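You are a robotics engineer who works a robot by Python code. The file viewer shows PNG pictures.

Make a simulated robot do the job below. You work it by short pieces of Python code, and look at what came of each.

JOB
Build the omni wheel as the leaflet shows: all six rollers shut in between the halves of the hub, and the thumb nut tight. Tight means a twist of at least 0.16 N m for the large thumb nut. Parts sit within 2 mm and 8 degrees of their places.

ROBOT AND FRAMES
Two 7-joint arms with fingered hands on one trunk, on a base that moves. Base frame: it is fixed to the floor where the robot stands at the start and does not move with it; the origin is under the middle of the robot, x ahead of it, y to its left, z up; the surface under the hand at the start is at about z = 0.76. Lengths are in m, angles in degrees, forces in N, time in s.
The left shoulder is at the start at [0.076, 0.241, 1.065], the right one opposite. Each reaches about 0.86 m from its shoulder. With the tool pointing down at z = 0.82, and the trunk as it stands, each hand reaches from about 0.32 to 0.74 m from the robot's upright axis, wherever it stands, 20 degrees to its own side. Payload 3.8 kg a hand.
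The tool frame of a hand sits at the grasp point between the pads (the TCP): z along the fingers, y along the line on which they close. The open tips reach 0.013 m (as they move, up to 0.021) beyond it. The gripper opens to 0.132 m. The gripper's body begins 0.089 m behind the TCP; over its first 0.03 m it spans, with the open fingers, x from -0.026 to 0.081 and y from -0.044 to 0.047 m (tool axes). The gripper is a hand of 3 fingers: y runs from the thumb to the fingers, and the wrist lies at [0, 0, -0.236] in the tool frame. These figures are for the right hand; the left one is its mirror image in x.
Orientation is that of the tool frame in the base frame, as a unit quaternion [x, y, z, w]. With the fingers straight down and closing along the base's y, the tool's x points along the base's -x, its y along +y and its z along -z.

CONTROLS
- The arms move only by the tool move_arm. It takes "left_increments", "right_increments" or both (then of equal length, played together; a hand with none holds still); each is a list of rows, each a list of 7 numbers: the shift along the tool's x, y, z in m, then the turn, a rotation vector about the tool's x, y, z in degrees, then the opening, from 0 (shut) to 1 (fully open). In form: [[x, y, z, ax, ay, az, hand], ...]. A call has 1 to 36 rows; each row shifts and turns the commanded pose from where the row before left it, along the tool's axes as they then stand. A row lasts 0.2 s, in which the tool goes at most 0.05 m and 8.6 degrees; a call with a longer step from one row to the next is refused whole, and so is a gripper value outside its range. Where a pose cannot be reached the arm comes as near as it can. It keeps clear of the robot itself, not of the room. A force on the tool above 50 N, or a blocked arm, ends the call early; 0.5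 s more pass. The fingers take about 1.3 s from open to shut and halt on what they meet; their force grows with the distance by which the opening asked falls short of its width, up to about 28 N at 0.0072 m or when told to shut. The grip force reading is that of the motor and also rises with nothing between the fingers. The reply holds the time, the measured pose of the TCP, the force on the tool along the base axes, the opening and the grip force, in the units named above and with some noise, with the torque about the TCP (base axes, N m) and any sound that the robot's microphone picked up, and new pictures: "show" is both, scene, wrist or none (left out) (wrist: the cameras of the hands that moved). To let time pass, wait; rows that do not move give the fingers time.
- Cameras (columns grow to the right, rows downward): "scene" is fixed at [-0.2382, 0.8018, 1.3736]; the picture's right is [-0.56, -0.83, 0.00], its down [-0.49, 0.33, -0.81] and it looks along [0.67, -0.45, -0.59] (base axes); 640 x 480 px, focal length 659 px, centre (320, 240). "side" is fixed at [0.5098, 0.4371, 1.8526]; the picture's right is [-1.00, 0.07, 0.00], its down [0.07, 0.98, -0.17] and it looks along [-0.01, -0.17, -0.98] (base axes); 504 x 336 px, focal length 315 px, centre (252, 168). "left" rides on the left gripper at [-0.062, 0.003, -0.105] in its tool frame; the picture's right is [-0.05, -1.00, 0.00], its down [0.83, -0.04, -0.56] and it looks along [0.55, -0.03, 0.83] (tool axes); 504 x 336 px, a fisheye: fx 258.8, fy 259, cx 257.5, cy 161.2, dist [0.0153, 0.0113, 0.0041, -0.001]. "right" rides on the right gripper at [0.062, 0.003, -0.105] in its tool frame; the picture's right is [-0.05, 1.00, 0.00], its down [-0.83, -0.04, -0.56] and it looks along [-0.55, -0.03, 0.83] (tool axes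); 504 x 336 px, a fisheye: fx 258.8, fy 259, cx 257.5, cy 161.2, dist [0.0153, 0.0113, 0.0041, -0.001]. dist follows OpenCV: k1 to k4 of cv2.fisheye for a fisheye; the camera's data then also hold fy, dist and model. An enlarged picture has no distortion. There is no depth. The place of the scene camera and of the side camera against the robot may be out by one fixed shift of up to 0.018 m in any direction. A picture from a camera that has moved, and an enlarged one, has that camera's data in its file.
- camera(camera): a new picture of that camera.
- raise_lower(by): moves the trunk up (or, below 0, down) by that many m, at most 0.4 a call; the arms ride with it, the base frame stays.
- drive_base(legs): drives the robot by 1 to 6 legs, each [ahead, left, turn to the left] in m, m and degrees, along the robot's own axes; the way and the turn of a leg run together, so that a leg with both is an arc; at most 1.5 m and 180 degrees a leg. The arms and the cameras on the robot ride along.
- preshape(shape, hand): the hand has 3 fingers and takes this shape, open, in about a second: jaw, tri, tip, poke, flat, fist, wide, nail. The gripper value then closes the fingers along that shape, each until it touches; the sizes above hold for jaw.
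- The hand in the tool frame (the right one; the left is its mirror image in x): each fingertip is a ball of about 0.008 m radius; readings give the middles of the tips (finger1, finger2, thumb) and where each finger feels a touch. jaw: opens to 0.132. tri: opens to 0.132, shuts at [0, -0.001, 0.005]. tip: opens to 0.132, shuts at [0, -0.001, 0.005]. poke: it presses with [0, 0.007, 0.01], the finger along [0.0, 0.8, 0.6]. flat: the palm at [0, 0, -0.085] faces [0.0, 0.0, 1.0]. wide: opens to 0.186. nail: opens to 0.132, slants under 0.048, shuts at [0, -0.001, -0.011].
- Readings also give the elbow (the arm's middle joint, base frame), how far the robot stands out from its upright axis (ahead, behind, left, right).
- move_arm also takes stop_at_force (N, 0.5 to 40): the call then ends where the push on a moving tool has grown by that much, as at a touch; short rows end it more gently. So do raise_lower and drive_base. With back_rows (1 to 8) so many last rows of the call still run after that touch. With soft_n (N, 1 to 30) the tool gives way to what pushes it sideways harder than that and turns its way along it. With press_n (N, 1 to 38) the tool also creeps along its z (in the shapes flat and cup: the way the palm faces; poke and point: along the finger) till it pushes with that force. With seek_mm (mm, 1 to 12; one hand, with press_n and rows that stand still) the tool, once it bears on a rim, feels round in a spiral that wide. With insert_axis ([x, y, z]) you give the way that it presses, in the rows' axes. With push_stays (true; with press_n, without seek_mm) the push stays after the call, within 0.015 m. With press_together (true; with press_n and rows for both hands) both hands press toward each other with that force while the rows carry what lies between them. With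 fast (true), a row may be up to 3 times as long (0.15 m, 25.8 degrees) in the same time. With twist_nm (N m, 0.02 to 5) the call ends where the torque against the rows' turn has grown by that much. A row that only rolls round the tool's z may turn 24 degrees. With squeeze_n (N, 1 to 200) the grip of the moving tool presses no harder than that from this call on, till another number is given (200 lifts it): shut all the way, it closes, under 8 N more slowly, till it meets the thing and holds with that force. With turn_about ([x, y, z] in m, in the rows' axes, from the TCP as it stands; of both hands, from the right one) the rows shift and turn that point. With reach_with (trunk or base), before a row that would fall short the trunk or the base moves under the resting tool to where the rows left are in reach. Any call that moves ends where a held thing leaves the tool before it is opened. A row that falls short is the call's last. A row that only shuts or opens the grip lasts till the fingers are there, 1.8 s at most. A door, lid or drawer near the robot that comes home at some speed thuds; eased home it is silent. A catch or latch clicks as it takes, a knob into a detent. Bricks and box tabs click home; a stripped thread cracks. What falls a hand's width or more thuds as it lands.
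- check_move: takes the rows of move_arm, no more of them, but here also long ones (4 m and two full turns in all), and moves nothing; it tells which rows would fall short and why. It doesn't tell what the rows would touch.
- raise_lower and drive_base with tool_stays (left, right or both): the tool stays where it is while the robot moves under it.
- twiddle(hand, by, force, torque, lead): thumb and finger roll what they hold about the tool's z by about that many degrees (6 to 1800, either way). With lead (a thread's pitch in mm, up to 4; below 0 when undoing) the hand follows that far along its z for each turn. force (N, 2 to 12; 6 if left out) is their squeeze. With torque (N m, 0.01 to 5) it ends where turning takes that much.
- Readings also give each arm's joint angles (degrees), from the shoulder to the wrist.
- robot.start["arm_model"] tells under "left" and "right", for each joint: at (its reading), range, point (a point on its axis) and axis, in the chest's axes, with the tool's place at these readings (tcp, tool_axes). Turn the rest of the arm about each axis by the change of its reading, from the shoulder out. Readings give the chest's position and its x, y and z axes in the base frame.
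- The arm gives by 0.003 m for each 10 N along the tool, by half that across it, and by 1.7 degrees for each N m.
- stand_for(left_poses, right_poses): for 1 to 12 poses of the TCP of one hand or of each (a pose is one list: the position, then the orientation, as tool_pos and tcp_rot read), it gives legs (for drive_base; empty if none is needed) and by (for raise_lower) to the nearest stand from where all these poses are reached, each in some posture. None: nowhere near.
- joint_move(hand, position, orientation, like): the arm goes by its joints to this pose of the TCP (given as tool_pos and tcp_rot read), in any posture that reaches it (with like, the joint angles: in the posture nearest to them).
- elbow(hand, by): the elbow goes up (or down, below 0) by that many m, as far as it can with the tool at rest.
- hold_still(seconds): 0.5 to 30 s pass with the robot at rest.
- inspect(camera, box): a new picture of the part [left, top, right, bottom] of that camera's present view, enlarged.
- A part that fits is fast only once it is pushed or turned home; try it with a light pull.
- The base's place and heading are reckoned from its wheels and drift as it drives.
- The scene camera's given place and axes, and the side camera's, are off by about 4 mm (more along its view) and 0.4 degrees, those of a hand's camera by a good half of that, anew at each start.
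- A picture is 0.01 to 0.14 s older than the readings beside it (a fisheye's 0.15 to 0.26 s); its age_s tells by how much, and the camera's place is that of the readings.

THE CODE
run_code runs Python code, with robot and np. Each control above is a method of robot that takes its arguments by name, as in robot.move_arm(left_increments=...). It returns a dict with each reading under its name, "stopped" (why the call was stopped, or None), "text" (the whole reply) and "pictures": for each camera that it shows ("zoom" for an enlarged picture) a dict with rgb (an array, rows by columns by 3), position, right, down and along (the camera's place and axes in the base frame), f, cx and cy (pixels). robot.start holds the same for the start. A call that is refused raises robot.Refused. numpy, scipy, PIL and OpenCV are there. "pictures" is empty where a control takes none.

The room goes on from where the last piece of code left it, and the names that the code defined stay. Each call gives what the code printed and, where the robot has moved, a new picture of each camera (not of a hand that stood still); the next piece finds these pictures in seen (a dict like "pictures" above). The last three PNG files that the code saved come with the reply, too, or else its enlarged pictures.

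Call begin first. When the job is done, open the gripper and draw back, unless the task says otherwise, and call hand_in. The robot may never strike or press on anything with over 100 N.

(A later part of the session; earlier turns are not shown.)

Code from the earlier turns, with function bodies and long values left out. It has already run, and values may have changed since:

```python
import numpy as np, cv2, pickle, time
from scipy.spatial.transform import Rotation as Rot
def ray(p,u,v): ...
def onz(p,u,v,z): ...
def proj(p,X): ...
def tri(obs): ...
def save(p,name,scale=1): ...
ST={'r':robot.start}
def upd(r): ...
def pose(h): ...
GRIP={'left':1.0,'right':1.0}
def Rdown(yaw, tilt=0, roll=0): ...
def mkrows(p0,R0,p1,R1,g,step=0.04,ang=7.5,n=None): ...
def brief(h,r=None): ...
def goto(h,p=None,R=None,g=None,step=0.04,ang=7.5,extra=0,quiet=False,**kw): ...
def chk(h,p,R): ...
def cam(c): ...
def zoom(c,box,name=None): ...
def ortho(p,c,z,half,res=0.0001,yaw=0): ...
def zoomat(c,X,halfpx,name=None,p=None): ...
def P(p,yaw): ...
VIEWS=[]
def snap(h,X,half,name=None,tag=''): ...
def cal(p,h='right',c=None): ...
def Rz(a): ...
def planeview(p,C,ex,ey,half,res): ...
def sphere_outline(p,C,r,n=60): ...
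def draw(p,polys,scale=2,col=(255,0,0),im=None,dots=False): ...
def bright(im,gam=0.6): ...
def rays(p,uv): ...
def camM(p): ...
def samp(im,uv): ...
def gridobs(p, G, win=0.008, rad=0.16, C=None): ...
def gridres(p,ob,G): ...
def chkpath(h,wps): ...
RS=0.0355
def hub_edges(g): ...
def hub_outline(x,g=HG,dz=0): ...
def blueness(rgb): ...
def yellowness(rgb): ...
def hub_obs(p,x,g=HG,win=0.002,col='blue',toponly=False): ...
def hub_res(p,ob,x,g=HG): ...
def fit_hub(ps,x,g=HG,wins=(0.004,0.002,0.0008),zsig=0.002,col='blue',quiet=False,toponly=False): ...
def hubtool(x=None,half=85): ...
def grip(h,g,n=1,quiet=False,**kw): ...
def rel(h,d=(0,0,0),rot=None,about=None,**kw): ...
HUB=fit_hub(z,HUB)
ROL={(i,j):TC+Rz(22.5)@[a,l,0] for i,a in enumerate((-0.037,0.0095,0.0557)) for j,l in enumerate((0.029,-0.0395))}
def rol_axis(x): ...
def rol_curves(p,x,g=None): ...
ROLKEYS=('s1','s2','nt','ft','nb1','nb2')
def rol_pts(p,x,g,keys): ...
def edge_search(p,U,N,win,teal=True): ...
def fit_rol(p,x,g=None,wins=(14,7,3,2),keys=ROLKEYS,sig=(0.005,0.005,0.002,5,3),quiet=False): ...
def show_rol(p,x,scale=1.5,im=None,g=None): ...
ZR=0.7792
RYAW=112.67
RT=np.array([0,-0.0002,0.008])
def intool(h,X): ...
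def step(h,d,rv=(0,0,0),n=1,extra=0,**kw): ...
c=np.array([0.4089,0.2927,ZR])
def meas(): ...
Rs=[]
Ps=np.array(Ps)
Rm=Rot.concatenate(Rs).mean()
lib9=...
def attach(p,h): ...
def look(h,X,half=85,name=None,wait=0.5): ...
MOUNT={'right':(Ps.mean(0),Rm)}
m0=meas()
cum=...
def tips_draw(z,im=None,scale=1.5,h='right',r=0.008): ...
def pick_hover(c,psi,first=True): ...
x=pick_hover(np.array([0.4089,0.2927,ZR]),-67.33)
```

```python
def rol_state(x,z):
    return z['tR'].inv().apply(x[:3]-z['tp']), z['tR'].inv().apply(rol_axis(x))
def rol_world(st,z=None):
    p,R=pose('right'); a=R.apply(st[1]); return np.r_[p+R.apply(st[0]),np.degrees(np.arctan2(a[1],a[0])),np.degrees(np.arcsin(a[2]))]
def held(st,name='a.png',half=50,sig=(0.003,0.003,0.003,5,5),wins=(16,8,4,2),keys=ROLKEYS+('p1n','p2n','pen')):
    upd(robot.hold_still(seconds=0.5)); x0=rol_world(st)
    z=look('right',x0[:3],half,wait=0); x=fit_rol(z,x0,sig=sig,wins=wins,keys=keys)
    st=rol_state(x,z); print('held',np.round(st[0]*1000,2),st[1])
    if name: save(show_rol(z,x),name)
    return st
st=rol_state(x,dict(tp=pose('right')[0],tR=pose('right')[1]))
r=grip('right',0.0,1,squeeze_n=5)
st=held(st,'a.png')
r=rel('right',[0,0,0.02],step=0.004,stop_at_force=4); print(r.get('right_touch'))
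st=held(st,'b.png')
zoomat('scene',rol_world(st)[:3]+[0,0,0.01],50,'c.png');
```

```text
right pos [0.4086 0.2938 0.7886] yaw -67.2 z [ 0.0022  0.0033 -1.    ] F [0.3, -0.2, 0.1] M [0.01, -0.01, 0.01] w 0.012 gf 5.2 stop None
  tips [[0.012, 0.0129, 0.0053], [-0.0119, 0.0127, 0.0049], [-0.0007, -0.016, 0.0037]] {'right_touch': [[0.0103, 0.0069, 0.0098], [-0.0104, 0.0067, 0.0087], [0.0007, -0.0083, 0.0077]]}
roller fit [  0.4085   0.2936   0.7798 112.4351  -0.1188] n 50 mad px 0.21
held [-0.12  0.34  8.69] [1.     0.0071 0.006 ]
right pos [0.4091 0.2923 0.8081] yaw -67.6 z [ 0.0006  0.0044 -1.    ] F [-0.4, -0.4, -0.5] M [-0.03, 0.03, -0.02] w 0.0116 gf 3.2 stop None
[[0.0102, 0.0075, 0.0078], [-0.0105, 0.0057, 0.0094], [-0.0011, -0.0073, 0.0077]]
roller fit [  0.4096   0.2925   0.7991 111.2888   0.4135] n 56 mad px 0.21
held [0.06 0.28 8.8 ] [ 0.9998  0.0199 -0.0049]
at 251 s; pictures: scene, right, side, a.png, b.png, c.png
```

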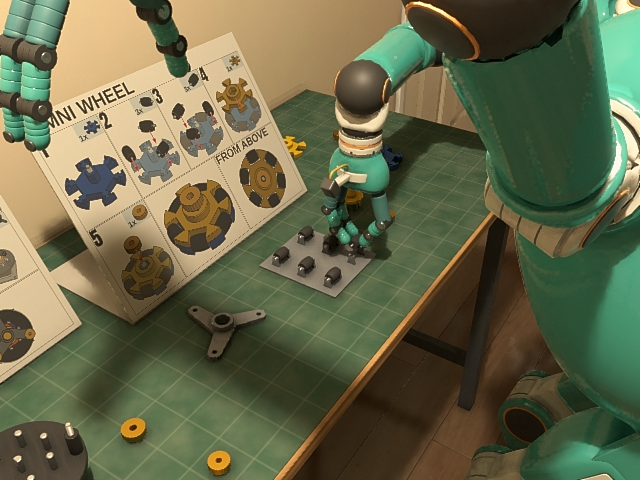

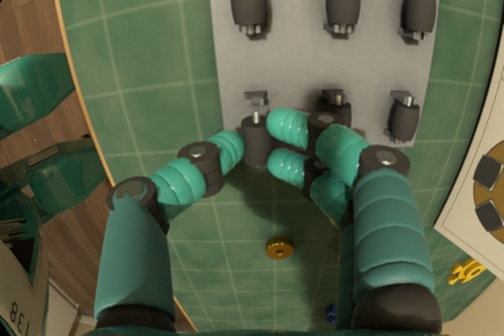

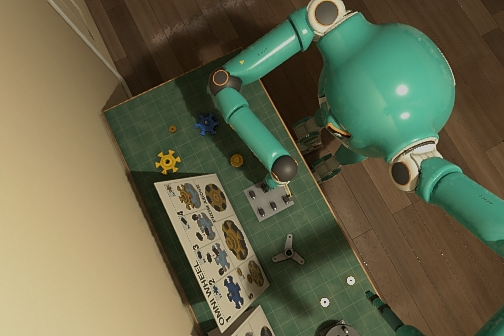

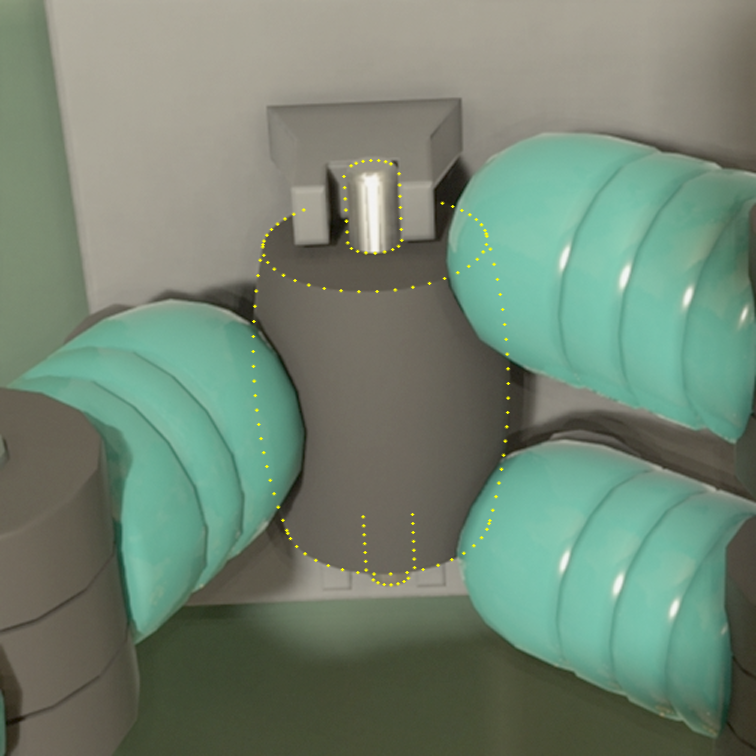

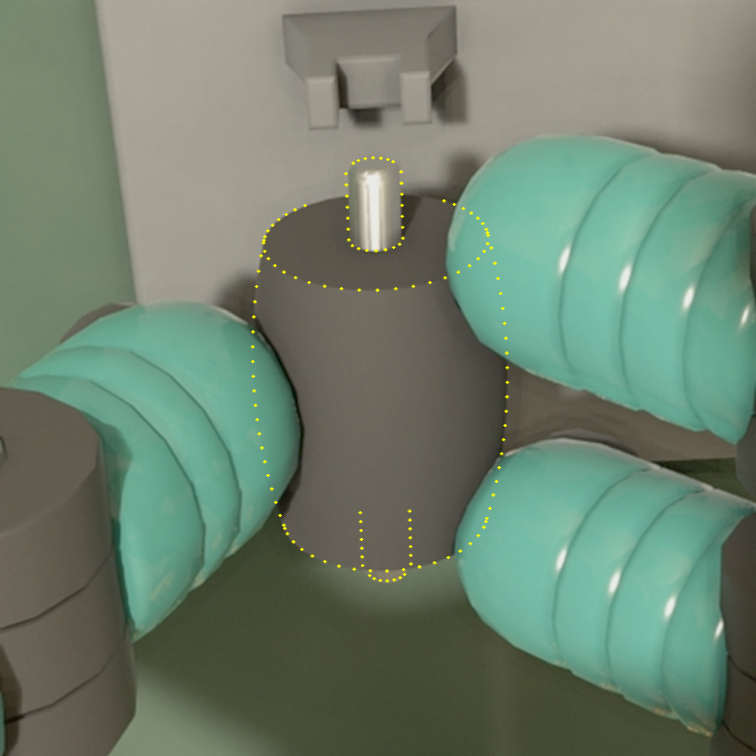

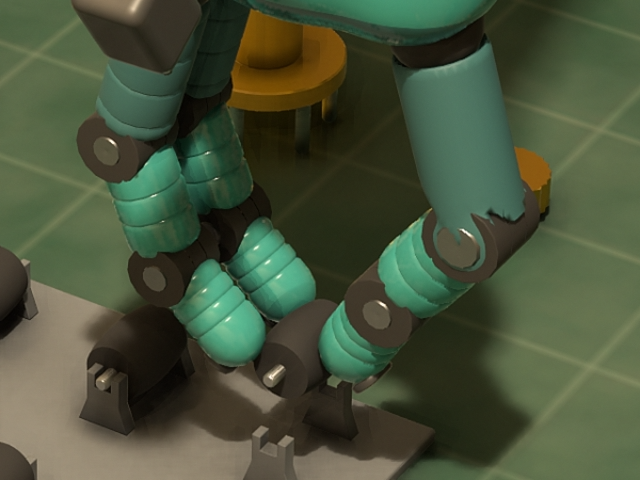

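```python
ROLL=18
def pocket(hub,k,h=0): 
    th=hub[3]+60*k; return hub[:3]+Rz(th)@[RS,0,h], th
def place_pose(hub,k,st,h,psi_off=0,roll=None):
    roll=ROLL if roll is None else roll
    c,th=pocket(hub,k,h); R0=Rdown(th-90,0,roll)
    a=st[1]*np.sign(st[1][0]); corr=Rot.align_vectors([[1,0,0]],[a])[0]
    R=R0*corr
    return c-R.apply(st[0]),R
def both(k,st,name='a.png',refit=True):
    global HUB
    upd(robot.hold_still(seconds=0.5))
    zh=look('right',HUB[:3]*0.7+0.3*pocket(HUB,k)[0],105,wait=0); hub=fit_hub(zh,HUB,quiet=False,zsig=0.003)
    x0=rol_world(st); z=look('right',x0[:3],55,wait=0)
    x=fit_rol(z,x0,sig=(0.001,0.001,0.001,2,2),wins=(10,5,3,2),keys=ROLKEYS+('p1n','p2n','pen'),quiet=True) if refit else x0
    st=rol_state(x,z); c,th=pocket(hub,k)
    e=Rz(th).T@(x[:3]-c); a=Rz(th).T@rol_axis(x); a*=np.sign(a[1])
    ang=np.degrees([-a[0],a[2]])
    print('roller-seat mm (radial,axial,up)',np.round(e*1000,2),'yaw,pitch',np.round(ang,2),'held',np.round(st[0]*1000,2))
    im=show_rol(z,x); im=draw(z,[hub_outline(hub)],1.5,(255,0,0),im)
    im2=draw(dict(zh,rgb=bright(cv2.resize(zh['rgb'],(zh['rgb'].shape[1],zh['rgb'].shape[0])))),[hub_outline(hub)],756/zh['rgb'].shape[0])
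    if name: save(np.hstack([cv2.resize(im,(756,756)),im2[:756]]),name)
    return hub,st,e,ang
rel('right',[0,0,0.04],step=0.012,quiet=True)
K=0
p,R=place_pose(HUB,K,st,0.05); print(chk('right',p,R))
goto('right',p+[0,0,0.025],R,step=0.02,ang=4,quiet=True)
p,R=place_pose(HUB,K,st,0.018)
r=goto('right',p,R,step=0.01,stop_at_force=3)
hub,st,e,ang=both(K,st)
zoomat('scene',HUB[:3]+[0,0,0.01],50,'b.png');
```

```text
every row is in reach
right fingertips at the last pose, as now bent (base frame): [[0.676, 0.1, 0.823], [0.689, 0.08, 0.822], [0.662, 0.076, 0.831]]
right pos [0.6721 0.0842 0.797 ] yaw -56.3 z [-0.262  -0.1712 -0.9498] F [0.5, -0.2, -1.1] M [0.01, 0.04, 0.01] w 0.0115 gf 4.0 stop None
hub fit [ 0.6398  0.0634  0.7727 32.6254] n 83 mad mm 0.056
roller-seat mm (radial,axial,up) [ 0.1  -0.08 15.17] yaw,pitch [-1.44 -2.47] held [-0.23  0.25  9.42]
at 260 s; pictures: scene, right, side, a.png, b.png
```

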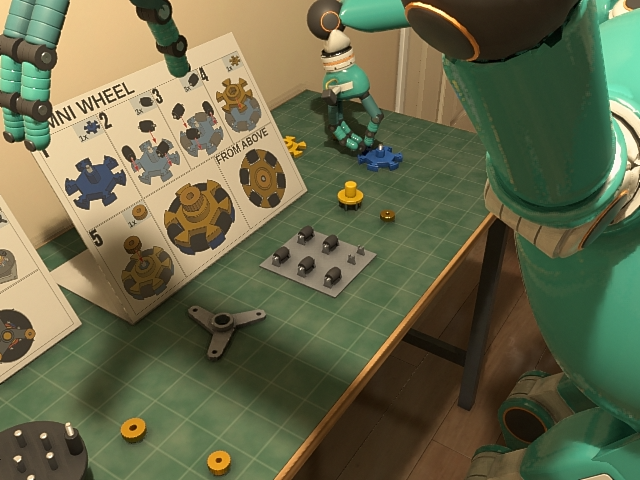

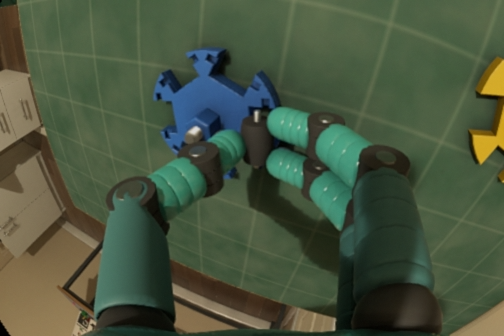

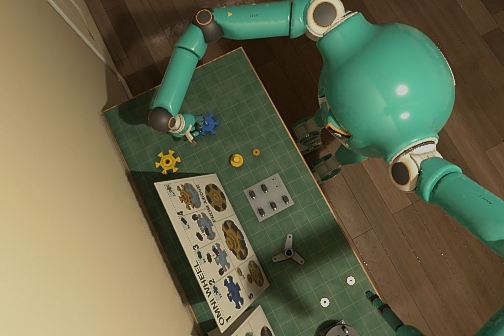

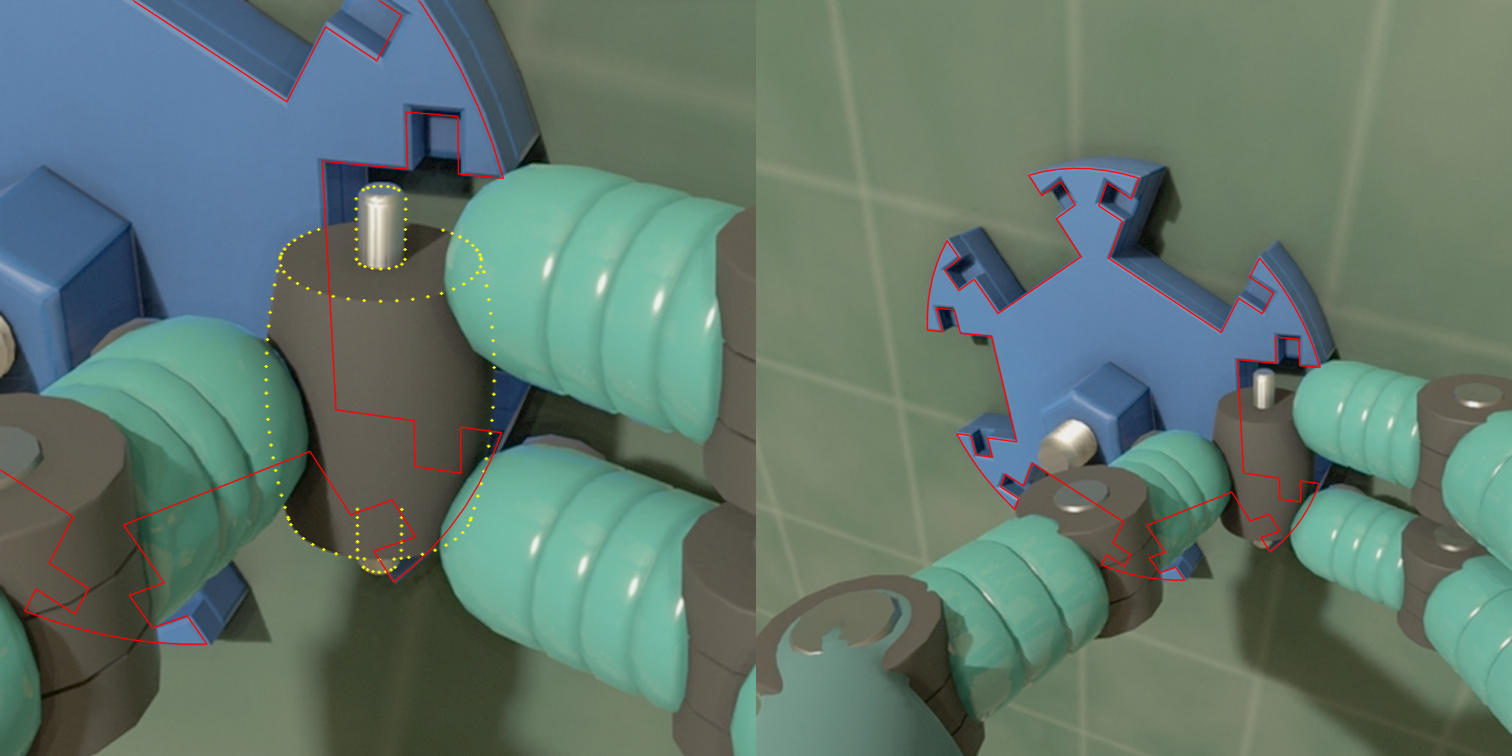

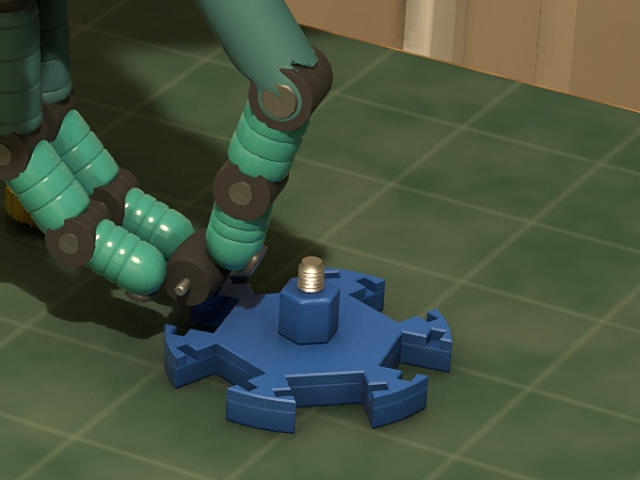

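```python
def correct(hub,k,st,e,ang,h,gy=1.0,gp=0.6,gain=1.0,**kw):
    c,th=pocket(hub,k); Q=Rz(th); p,R=pose('right'); cw=p+R.apply(st[0])
    d=Q@(np.array([-e[0]*gain,-e[1]*gain,h-e[2]]))
    rv=Q@np.array([-ang[1]*gp,0,-ang[0]*gy])
    return rel('right',d,rot=rv,about=cw,quiet=True,step=0.003,**kw)
r=correct(hub,K,st,e,ang,0.009,stop_at_force=3); print(r['right_grip_force'],r['right_width'],r.get('right_touch'))
hub,st,e,ang=both(K,st)
zoomat('scene',HUB[:3]+[0,0,0.01],50,'b.png');
```

```text
3.6 0.0115 [[0.0106, 0.0071, 0.0078], [-0.0106, 0.0075, 0.0079], [0.0001, -0.0086, 0.0078]]
hub fit [ 0.6399  0.0626  0.7721 32.5832] n 89 mad mm 0.069
roller-seat mm (radial,axial,up) [0.88 0.67 9.54] yaw,pitch [ 0.01 -0.54] held [0.03 0.29 8.98]
at 261 s; pictures: scene, right, side, a.png, b.png
```

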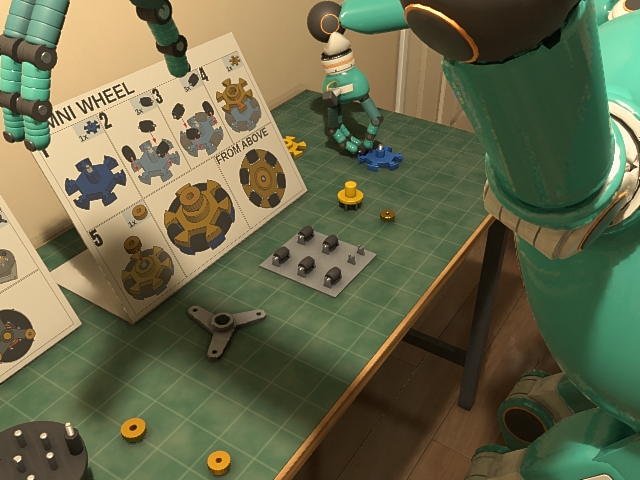

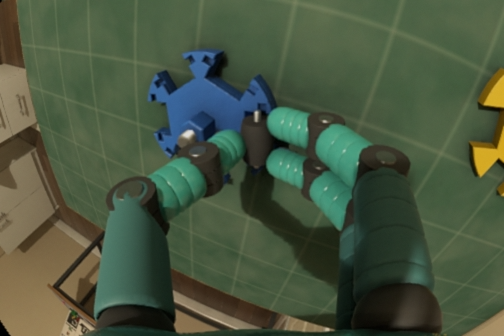

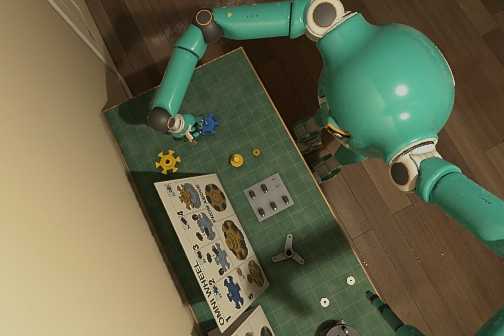

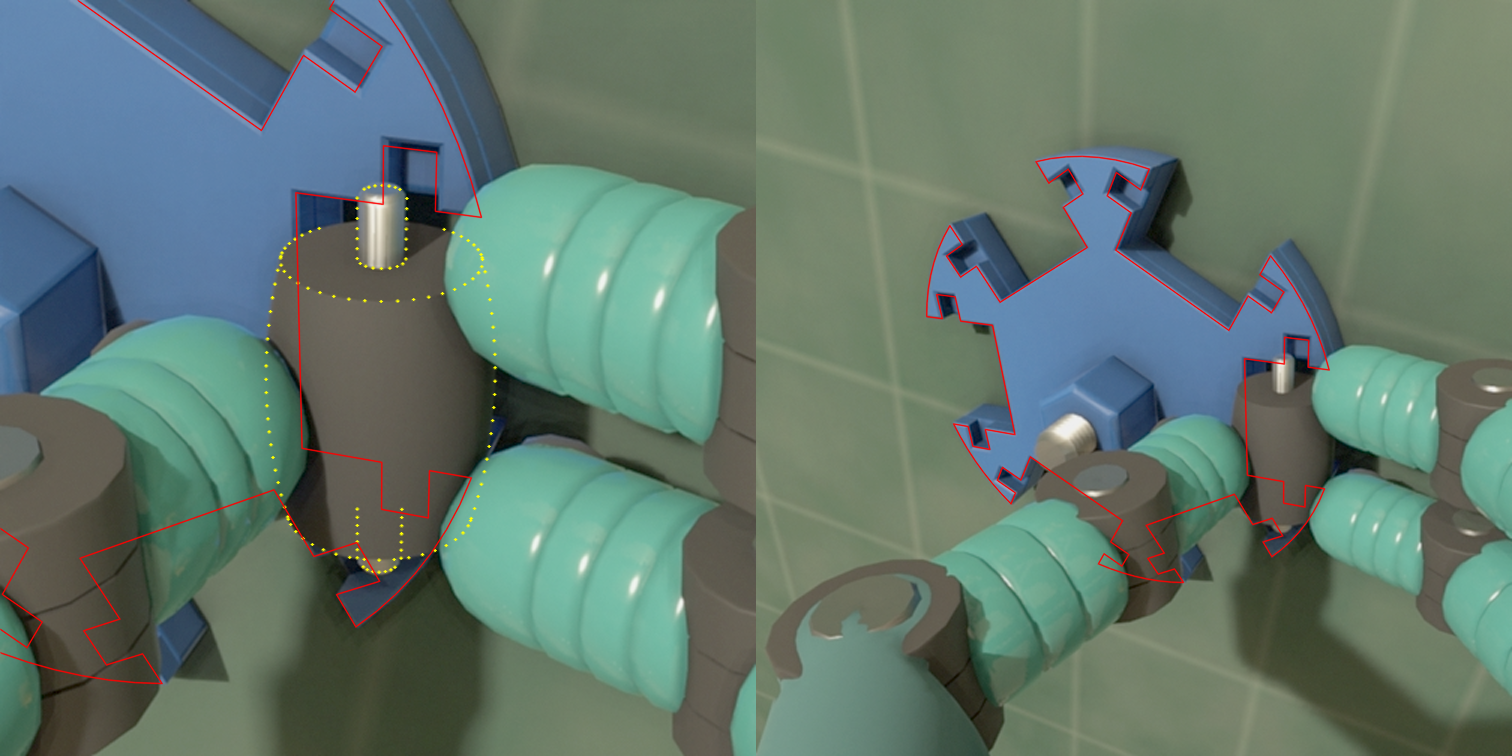

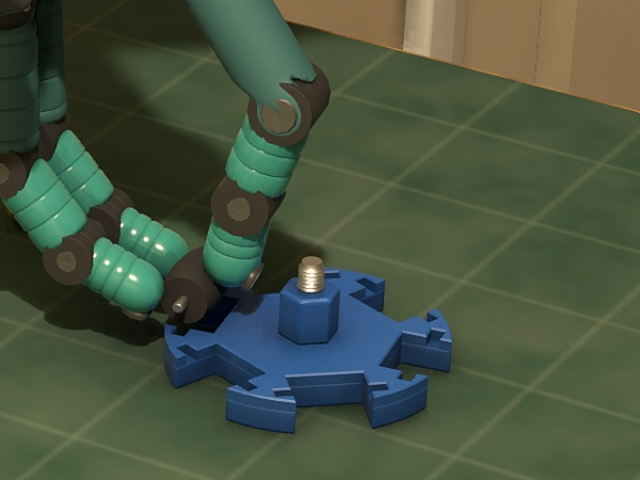

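```python
r=correct(hub,K,st,e,ang,0.008,gp=0,gy=0)
hub,st,e,ang=both(K,st,None)
if max(abs(e[0]),abs(e[1]))>0.0005:
    r=correct(hub,K,st,e,ang,0.008,gp=0,gy=0); hub,st,e,ang=both(K,st,None)
r=correct(hub,K,st,e,ang,0.004,gp=0,gy=0,gain=0.8,stop_at_force=2); print(r['stopped'],r['right_ft_force'])
hub,st,e,ang=both(K,st); print(ST['r'].get('right_mean force'))
zoomat('scene',HUB[:3]+[0,0,0.01],50,'b.png');
```

```text
hub fit [ 0.6405  0.0615  0.7729 32.6065] n 92 mad mm 0.064
roller-seat mm (radial,axial,up) [-0.74  0.24  8.17] yaw,pitch [0.62 0.73] held [ 0.03 -0.44  9.11]
hub fit [ 0.6402  0.0619  0.7734 32.5925] n 94 mad mm 0.069
roller-seat mm (radial,axial,up) [ 0.89 -0.05  8.01] yaw,pitch [ 0.02 -0.25] held [ 0.07 -0.04  9.23]
None [1.6, -0.1, -0.4]
hub fit [ 0.6411  0.0625  0.7729 32.3546] n 96 mad mm 0.065
roller-seat mm (radial,axial,up) [ 0.03 -0.04  4.37] yaw,pitch [ 0.12 -0.07] held [ 0.21 -0.01  9.22]
[0.14, 0.25, 0.17]
at 265 s; pictures: scene, right, side, a.png, b.png
```

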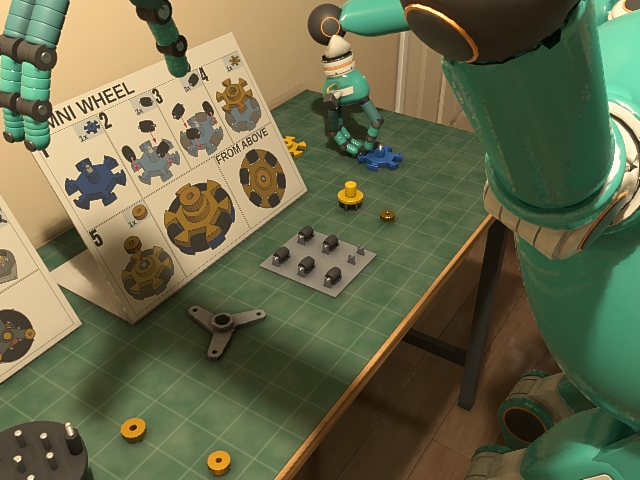

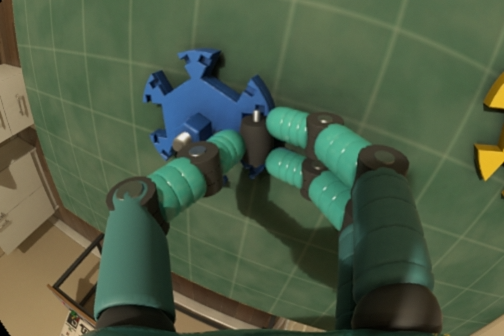

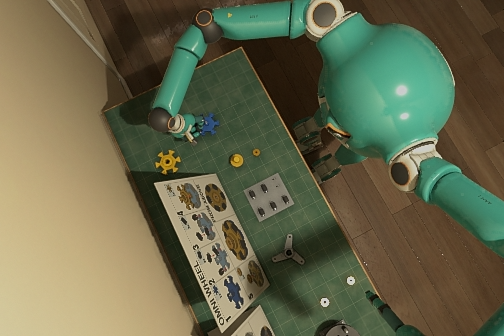

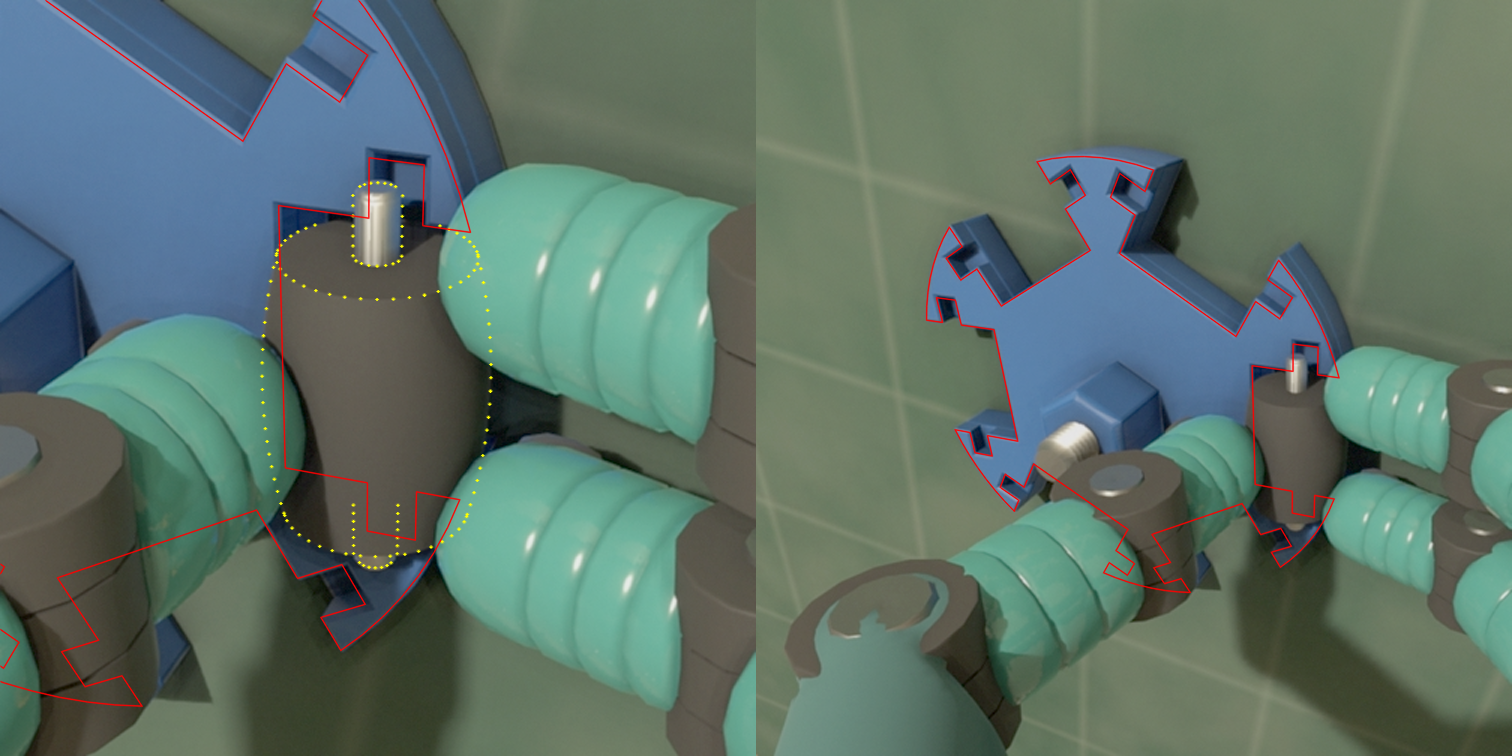

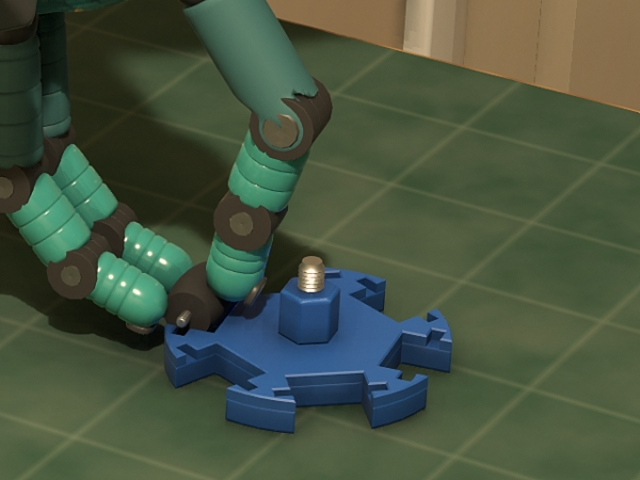

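```python
r=correct(hub,K,st,e,ang,-0.0005,gp=0,gy=0,gain=0.5,stop_at_force=2); print(r['stopped'],r['right_ft_force'])
hub,st,e,ang=both(K,st); print(ST['r'].get('right_mean force'),ST['r'].get('right_touch'),ST['r']['right_width'])
zoomat('scene',HUB[:3]+[0,0,0.01],50,'b.png');
```

```text
STOPPED stopped in row 2 (right hand): the force on the tool changed by as much as was asked; the commanded pose now lies on the row's line, as far along as the tool got
stopped in row 2 (right hand): the force on the tool changed by as much as was asked; the commanded pose now lies on the row's line, as far along as the tool got [-0.4, 0.4, 1.9]
hub fit [ 0.6412  0.0626  0.7734 32.1787] n 96 mad mm 0.074
roller-seat mm (radial,axial,up) [ 0.4   0.75 -0.17] yaw,pitch [-0.26  0.78] held [0.73 0.03 8.39]
[0.31, 0.56, 1.41] [[0.0097, 0.0068, 0.0083], [-0.0102, 0.0054, 0.0079], [-0.0008, -0.009, 0.0079]] 0.0099
at 266 s; pictures: scene, right, side, a.png, b.png
```

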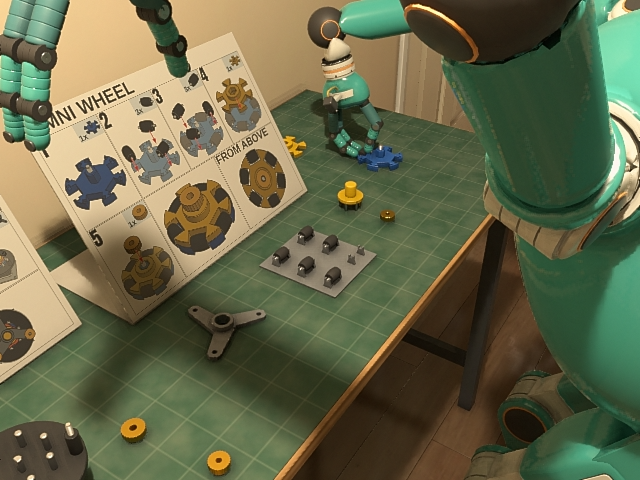

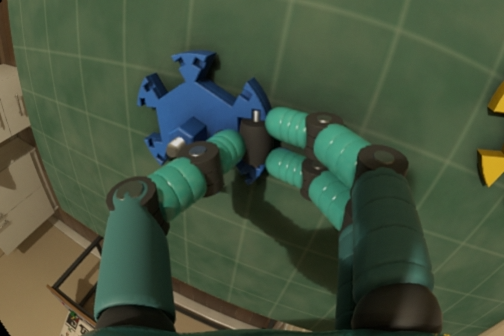

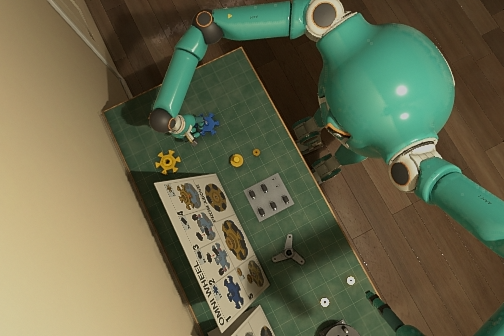

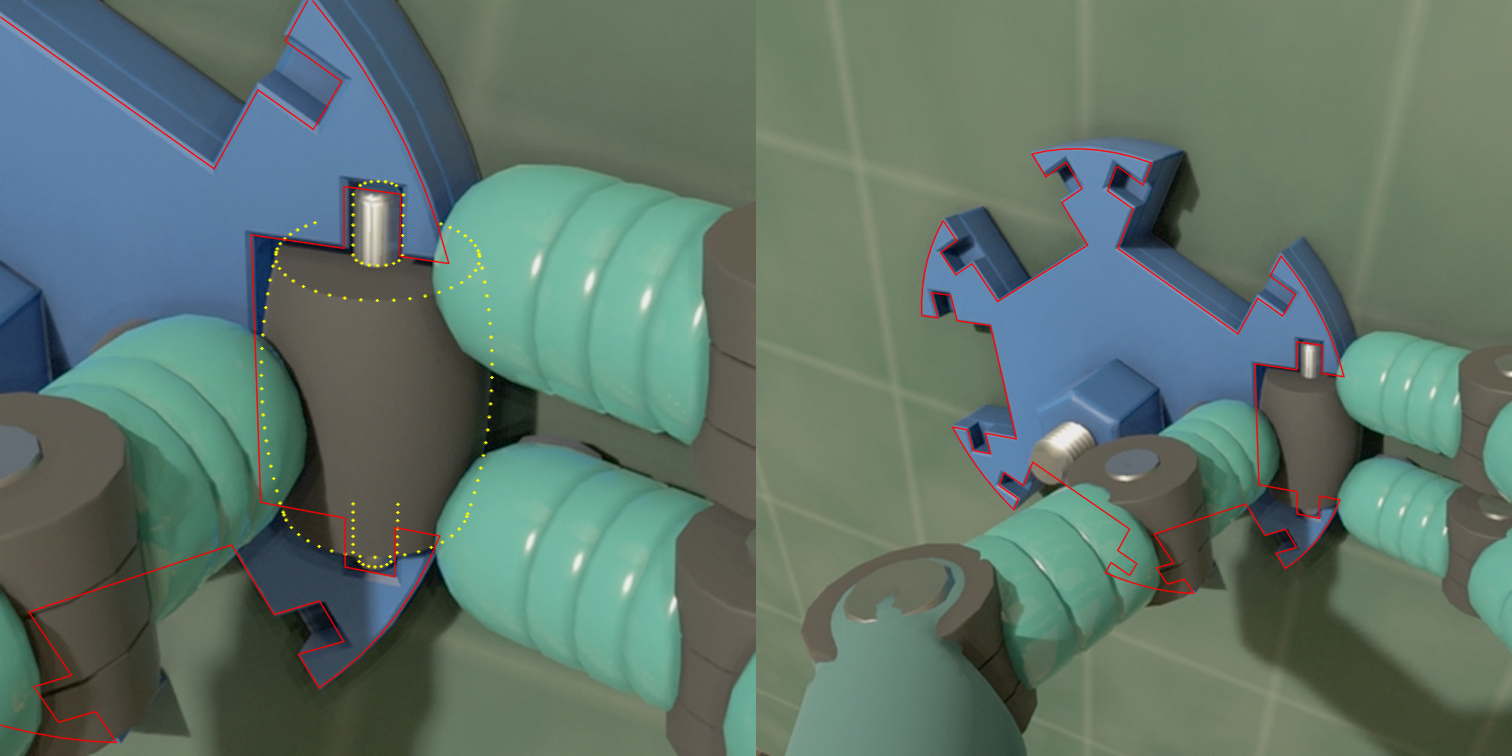

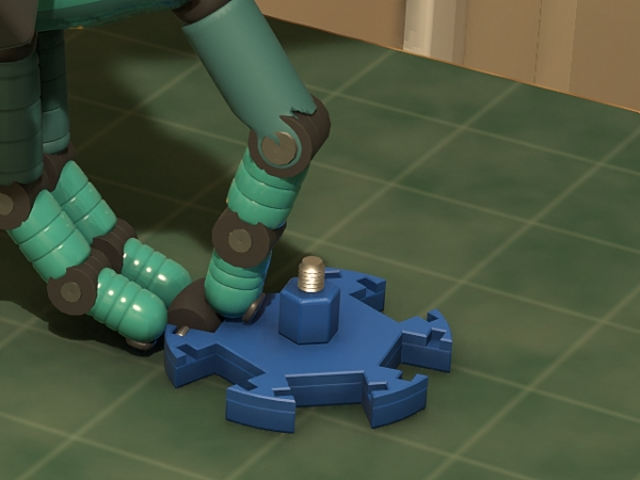

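```python
def seat_check(ks,name='a.png',half=100):
    global HUB
    zh=look('right',HUB[:3],half); hub=fit_hub(zh,HUB,zsig=0.003)
    im=draw(dict(zh,rgb=bright(zh['rgb'])),[hub_outline(hub)],2)
    for k in ks:
        c,th=pocket(hub,k,-0.002); x=fit_rol(zh,[*c,th+90,0],sig=(0.001,0.001,0.002,2,2),wins=(5,3,2),keys=('s1','s2','nt','ft'),quiet=True)
        e=Rz(th).T@(x[:3]-pocket(hub,k)[0]); print(k,'seat',np.round(e*1000,2),np.round([(x[3]-th)%180-90,x[4]],1)); im=show_rol(zh,x,2,im)
    if name: save(im,name)
    HUB=np.r_[hub[:2],0.7728,hub[3]]
    return hub
r=grip('right',0.135,2)
z=look('right',pocket(HUB,K)[0],55); save(bright(z['rgb']),'a.png')
step('right',[0,0,-0.012],n=3); step('right',[0,0,-0.015],n=2)
zoomat('scene',HUB[:3]+[0,0,0.01],50,'b.png')
goto('right',np.r_[HUB[:2],0.835],Rdown(-57.5),g=0.6,quiet=True)
seat_check([0],'c.png');
```

```text
right pos [0.6737 0.0828 0.7807] yaw -54.3 z [-0.2724 -0.1528 -0.95  ] F [-0.4, 0.2, 0.5] M [0.04, 0.03, 0.01] w 0.0174 gf 0.1 stop None
  tips [[0.0122, 0.0159, 0.0049], [-0.0124, 0.0174, 0.0054], [0.001, -0.0186, 0.0037]] {}
hub fit [ 0.6402  0.0627  0.7732 32.4255] n 149 mad mm 0.082
0 seat [-1.37  2.19  3.11] [ 0.5 -5. ]
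at 271 s; pictures: scene, right, side, a.png, b.png, c.png
```

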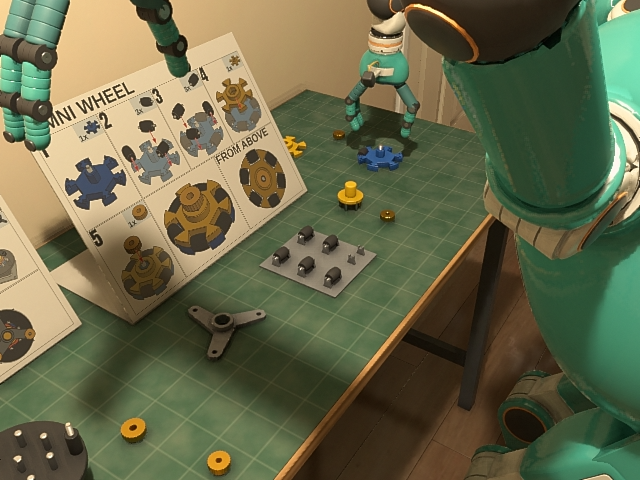

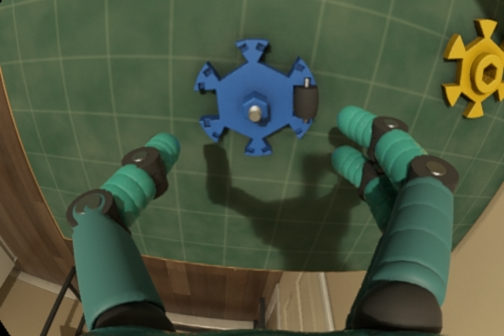

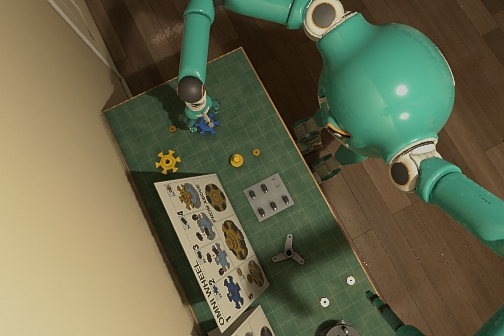

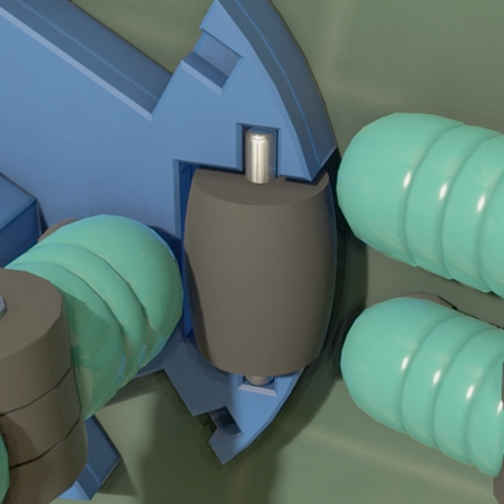

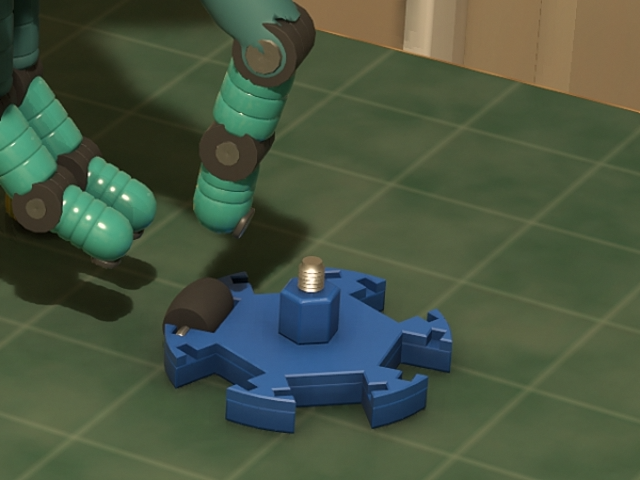

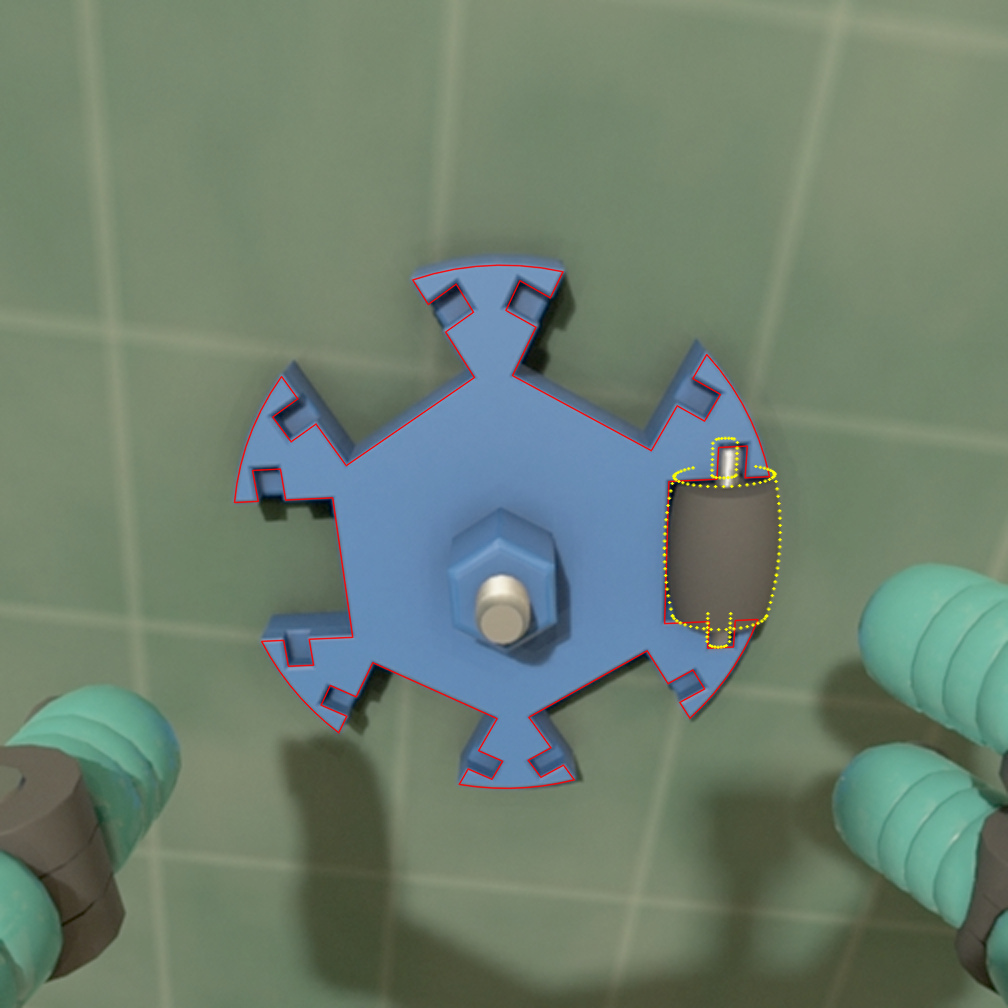

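```python
RT=np.array([-0.0002,-0.0002,0.0082])
def yawof(h='right'):
    M=pose(h)[1].as_matrix(); y=np.degrees(np.arctan2(-M[0,1],M[1,1])); return y-360 if y>165 else y
def pick(ij,psi):
    c=ROL[ij].copy(); c[2]=ZR
    p,R=pose('right'); y0=yawof()
    if p[2]<0.85: rel('right',[0,0,0.86-p[2]],quiet=True,g=0.18)
    goto('right',(p+c)/2*[1,1,0]+[0,0,0.88],Rdown((y0+psi)/2),g=0.18,quiet=True)
    goto('right',c+[0,0,0.06],Rdown(psi),quiet=True)
    goto('right',c+[0,0,0.032],Rdown(psi),quiet=True,step=0.015)
    x=pick_hover(c,psi); e=intool('right',x[:3])-RT
    assert np.abs(e).max()<0.0012,e
    st=rol_state(x,dict(tp=pose('right')[0],tR=pose('right')[1]))
    r=grip('right',0.0,1,squeeze_n=5)
    r=rel('right',[0,0,0.02],step=0.004,stop_at_force=4); print(r.get('right_touch'))
    return held(st,'b.png')
st=pick((0,0),112.67)
```

```text
err mm [0.58 0.3  0.01] [  0.3812   0.3523   0.7785 112.5634   0.0249]
err mm [ 0.01 -0.47 -0.1 ] [  0.3825   0.3537   0.7787 112.5884   0.0418]
right pos [0.3818 0.3533 0.787 ] yaw 112.4 z [ 0. -0. -1.] F [0.7, -0.7, 0.4] M [-0.01, 0.02, 0.02] w 0.0137 gf 2.4 stop None
  tips [[0.0116, 0.0117, 0.0053], [-0.0123, 0.0124, 0.0046], [-0.0001, -0.0175, 0.0047]] {'right_touch': [[0.0095, 0.0054, 0.0081], [-0.0097, 0.0062, 0.0089], [-0.0002, -0.0089, 0.008]]}
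right pos [0.382  0.3518 0.8068] yaw 112.4 z [ 0. -0. -1.] F [0.1, -0.5, -0.8] M [0.02, -0.03, 0.03] w 0.0126 gf 4.4 stop None
[[0.0095, 0.0049, 0.0083], [-0.0097, 0.0055, 0.0083], [-0.0013, -0.009, 0.0069]]
roller fit [  0.3832   0.3527   0.7977 112.364    1.1961] n 59 mad px 0.17
held [-0.45 -1.29  8.98] [-0.9998 -0.0011 -0.0209]
at 285 s; pictures: scene, right, side, a.png, b.png
```

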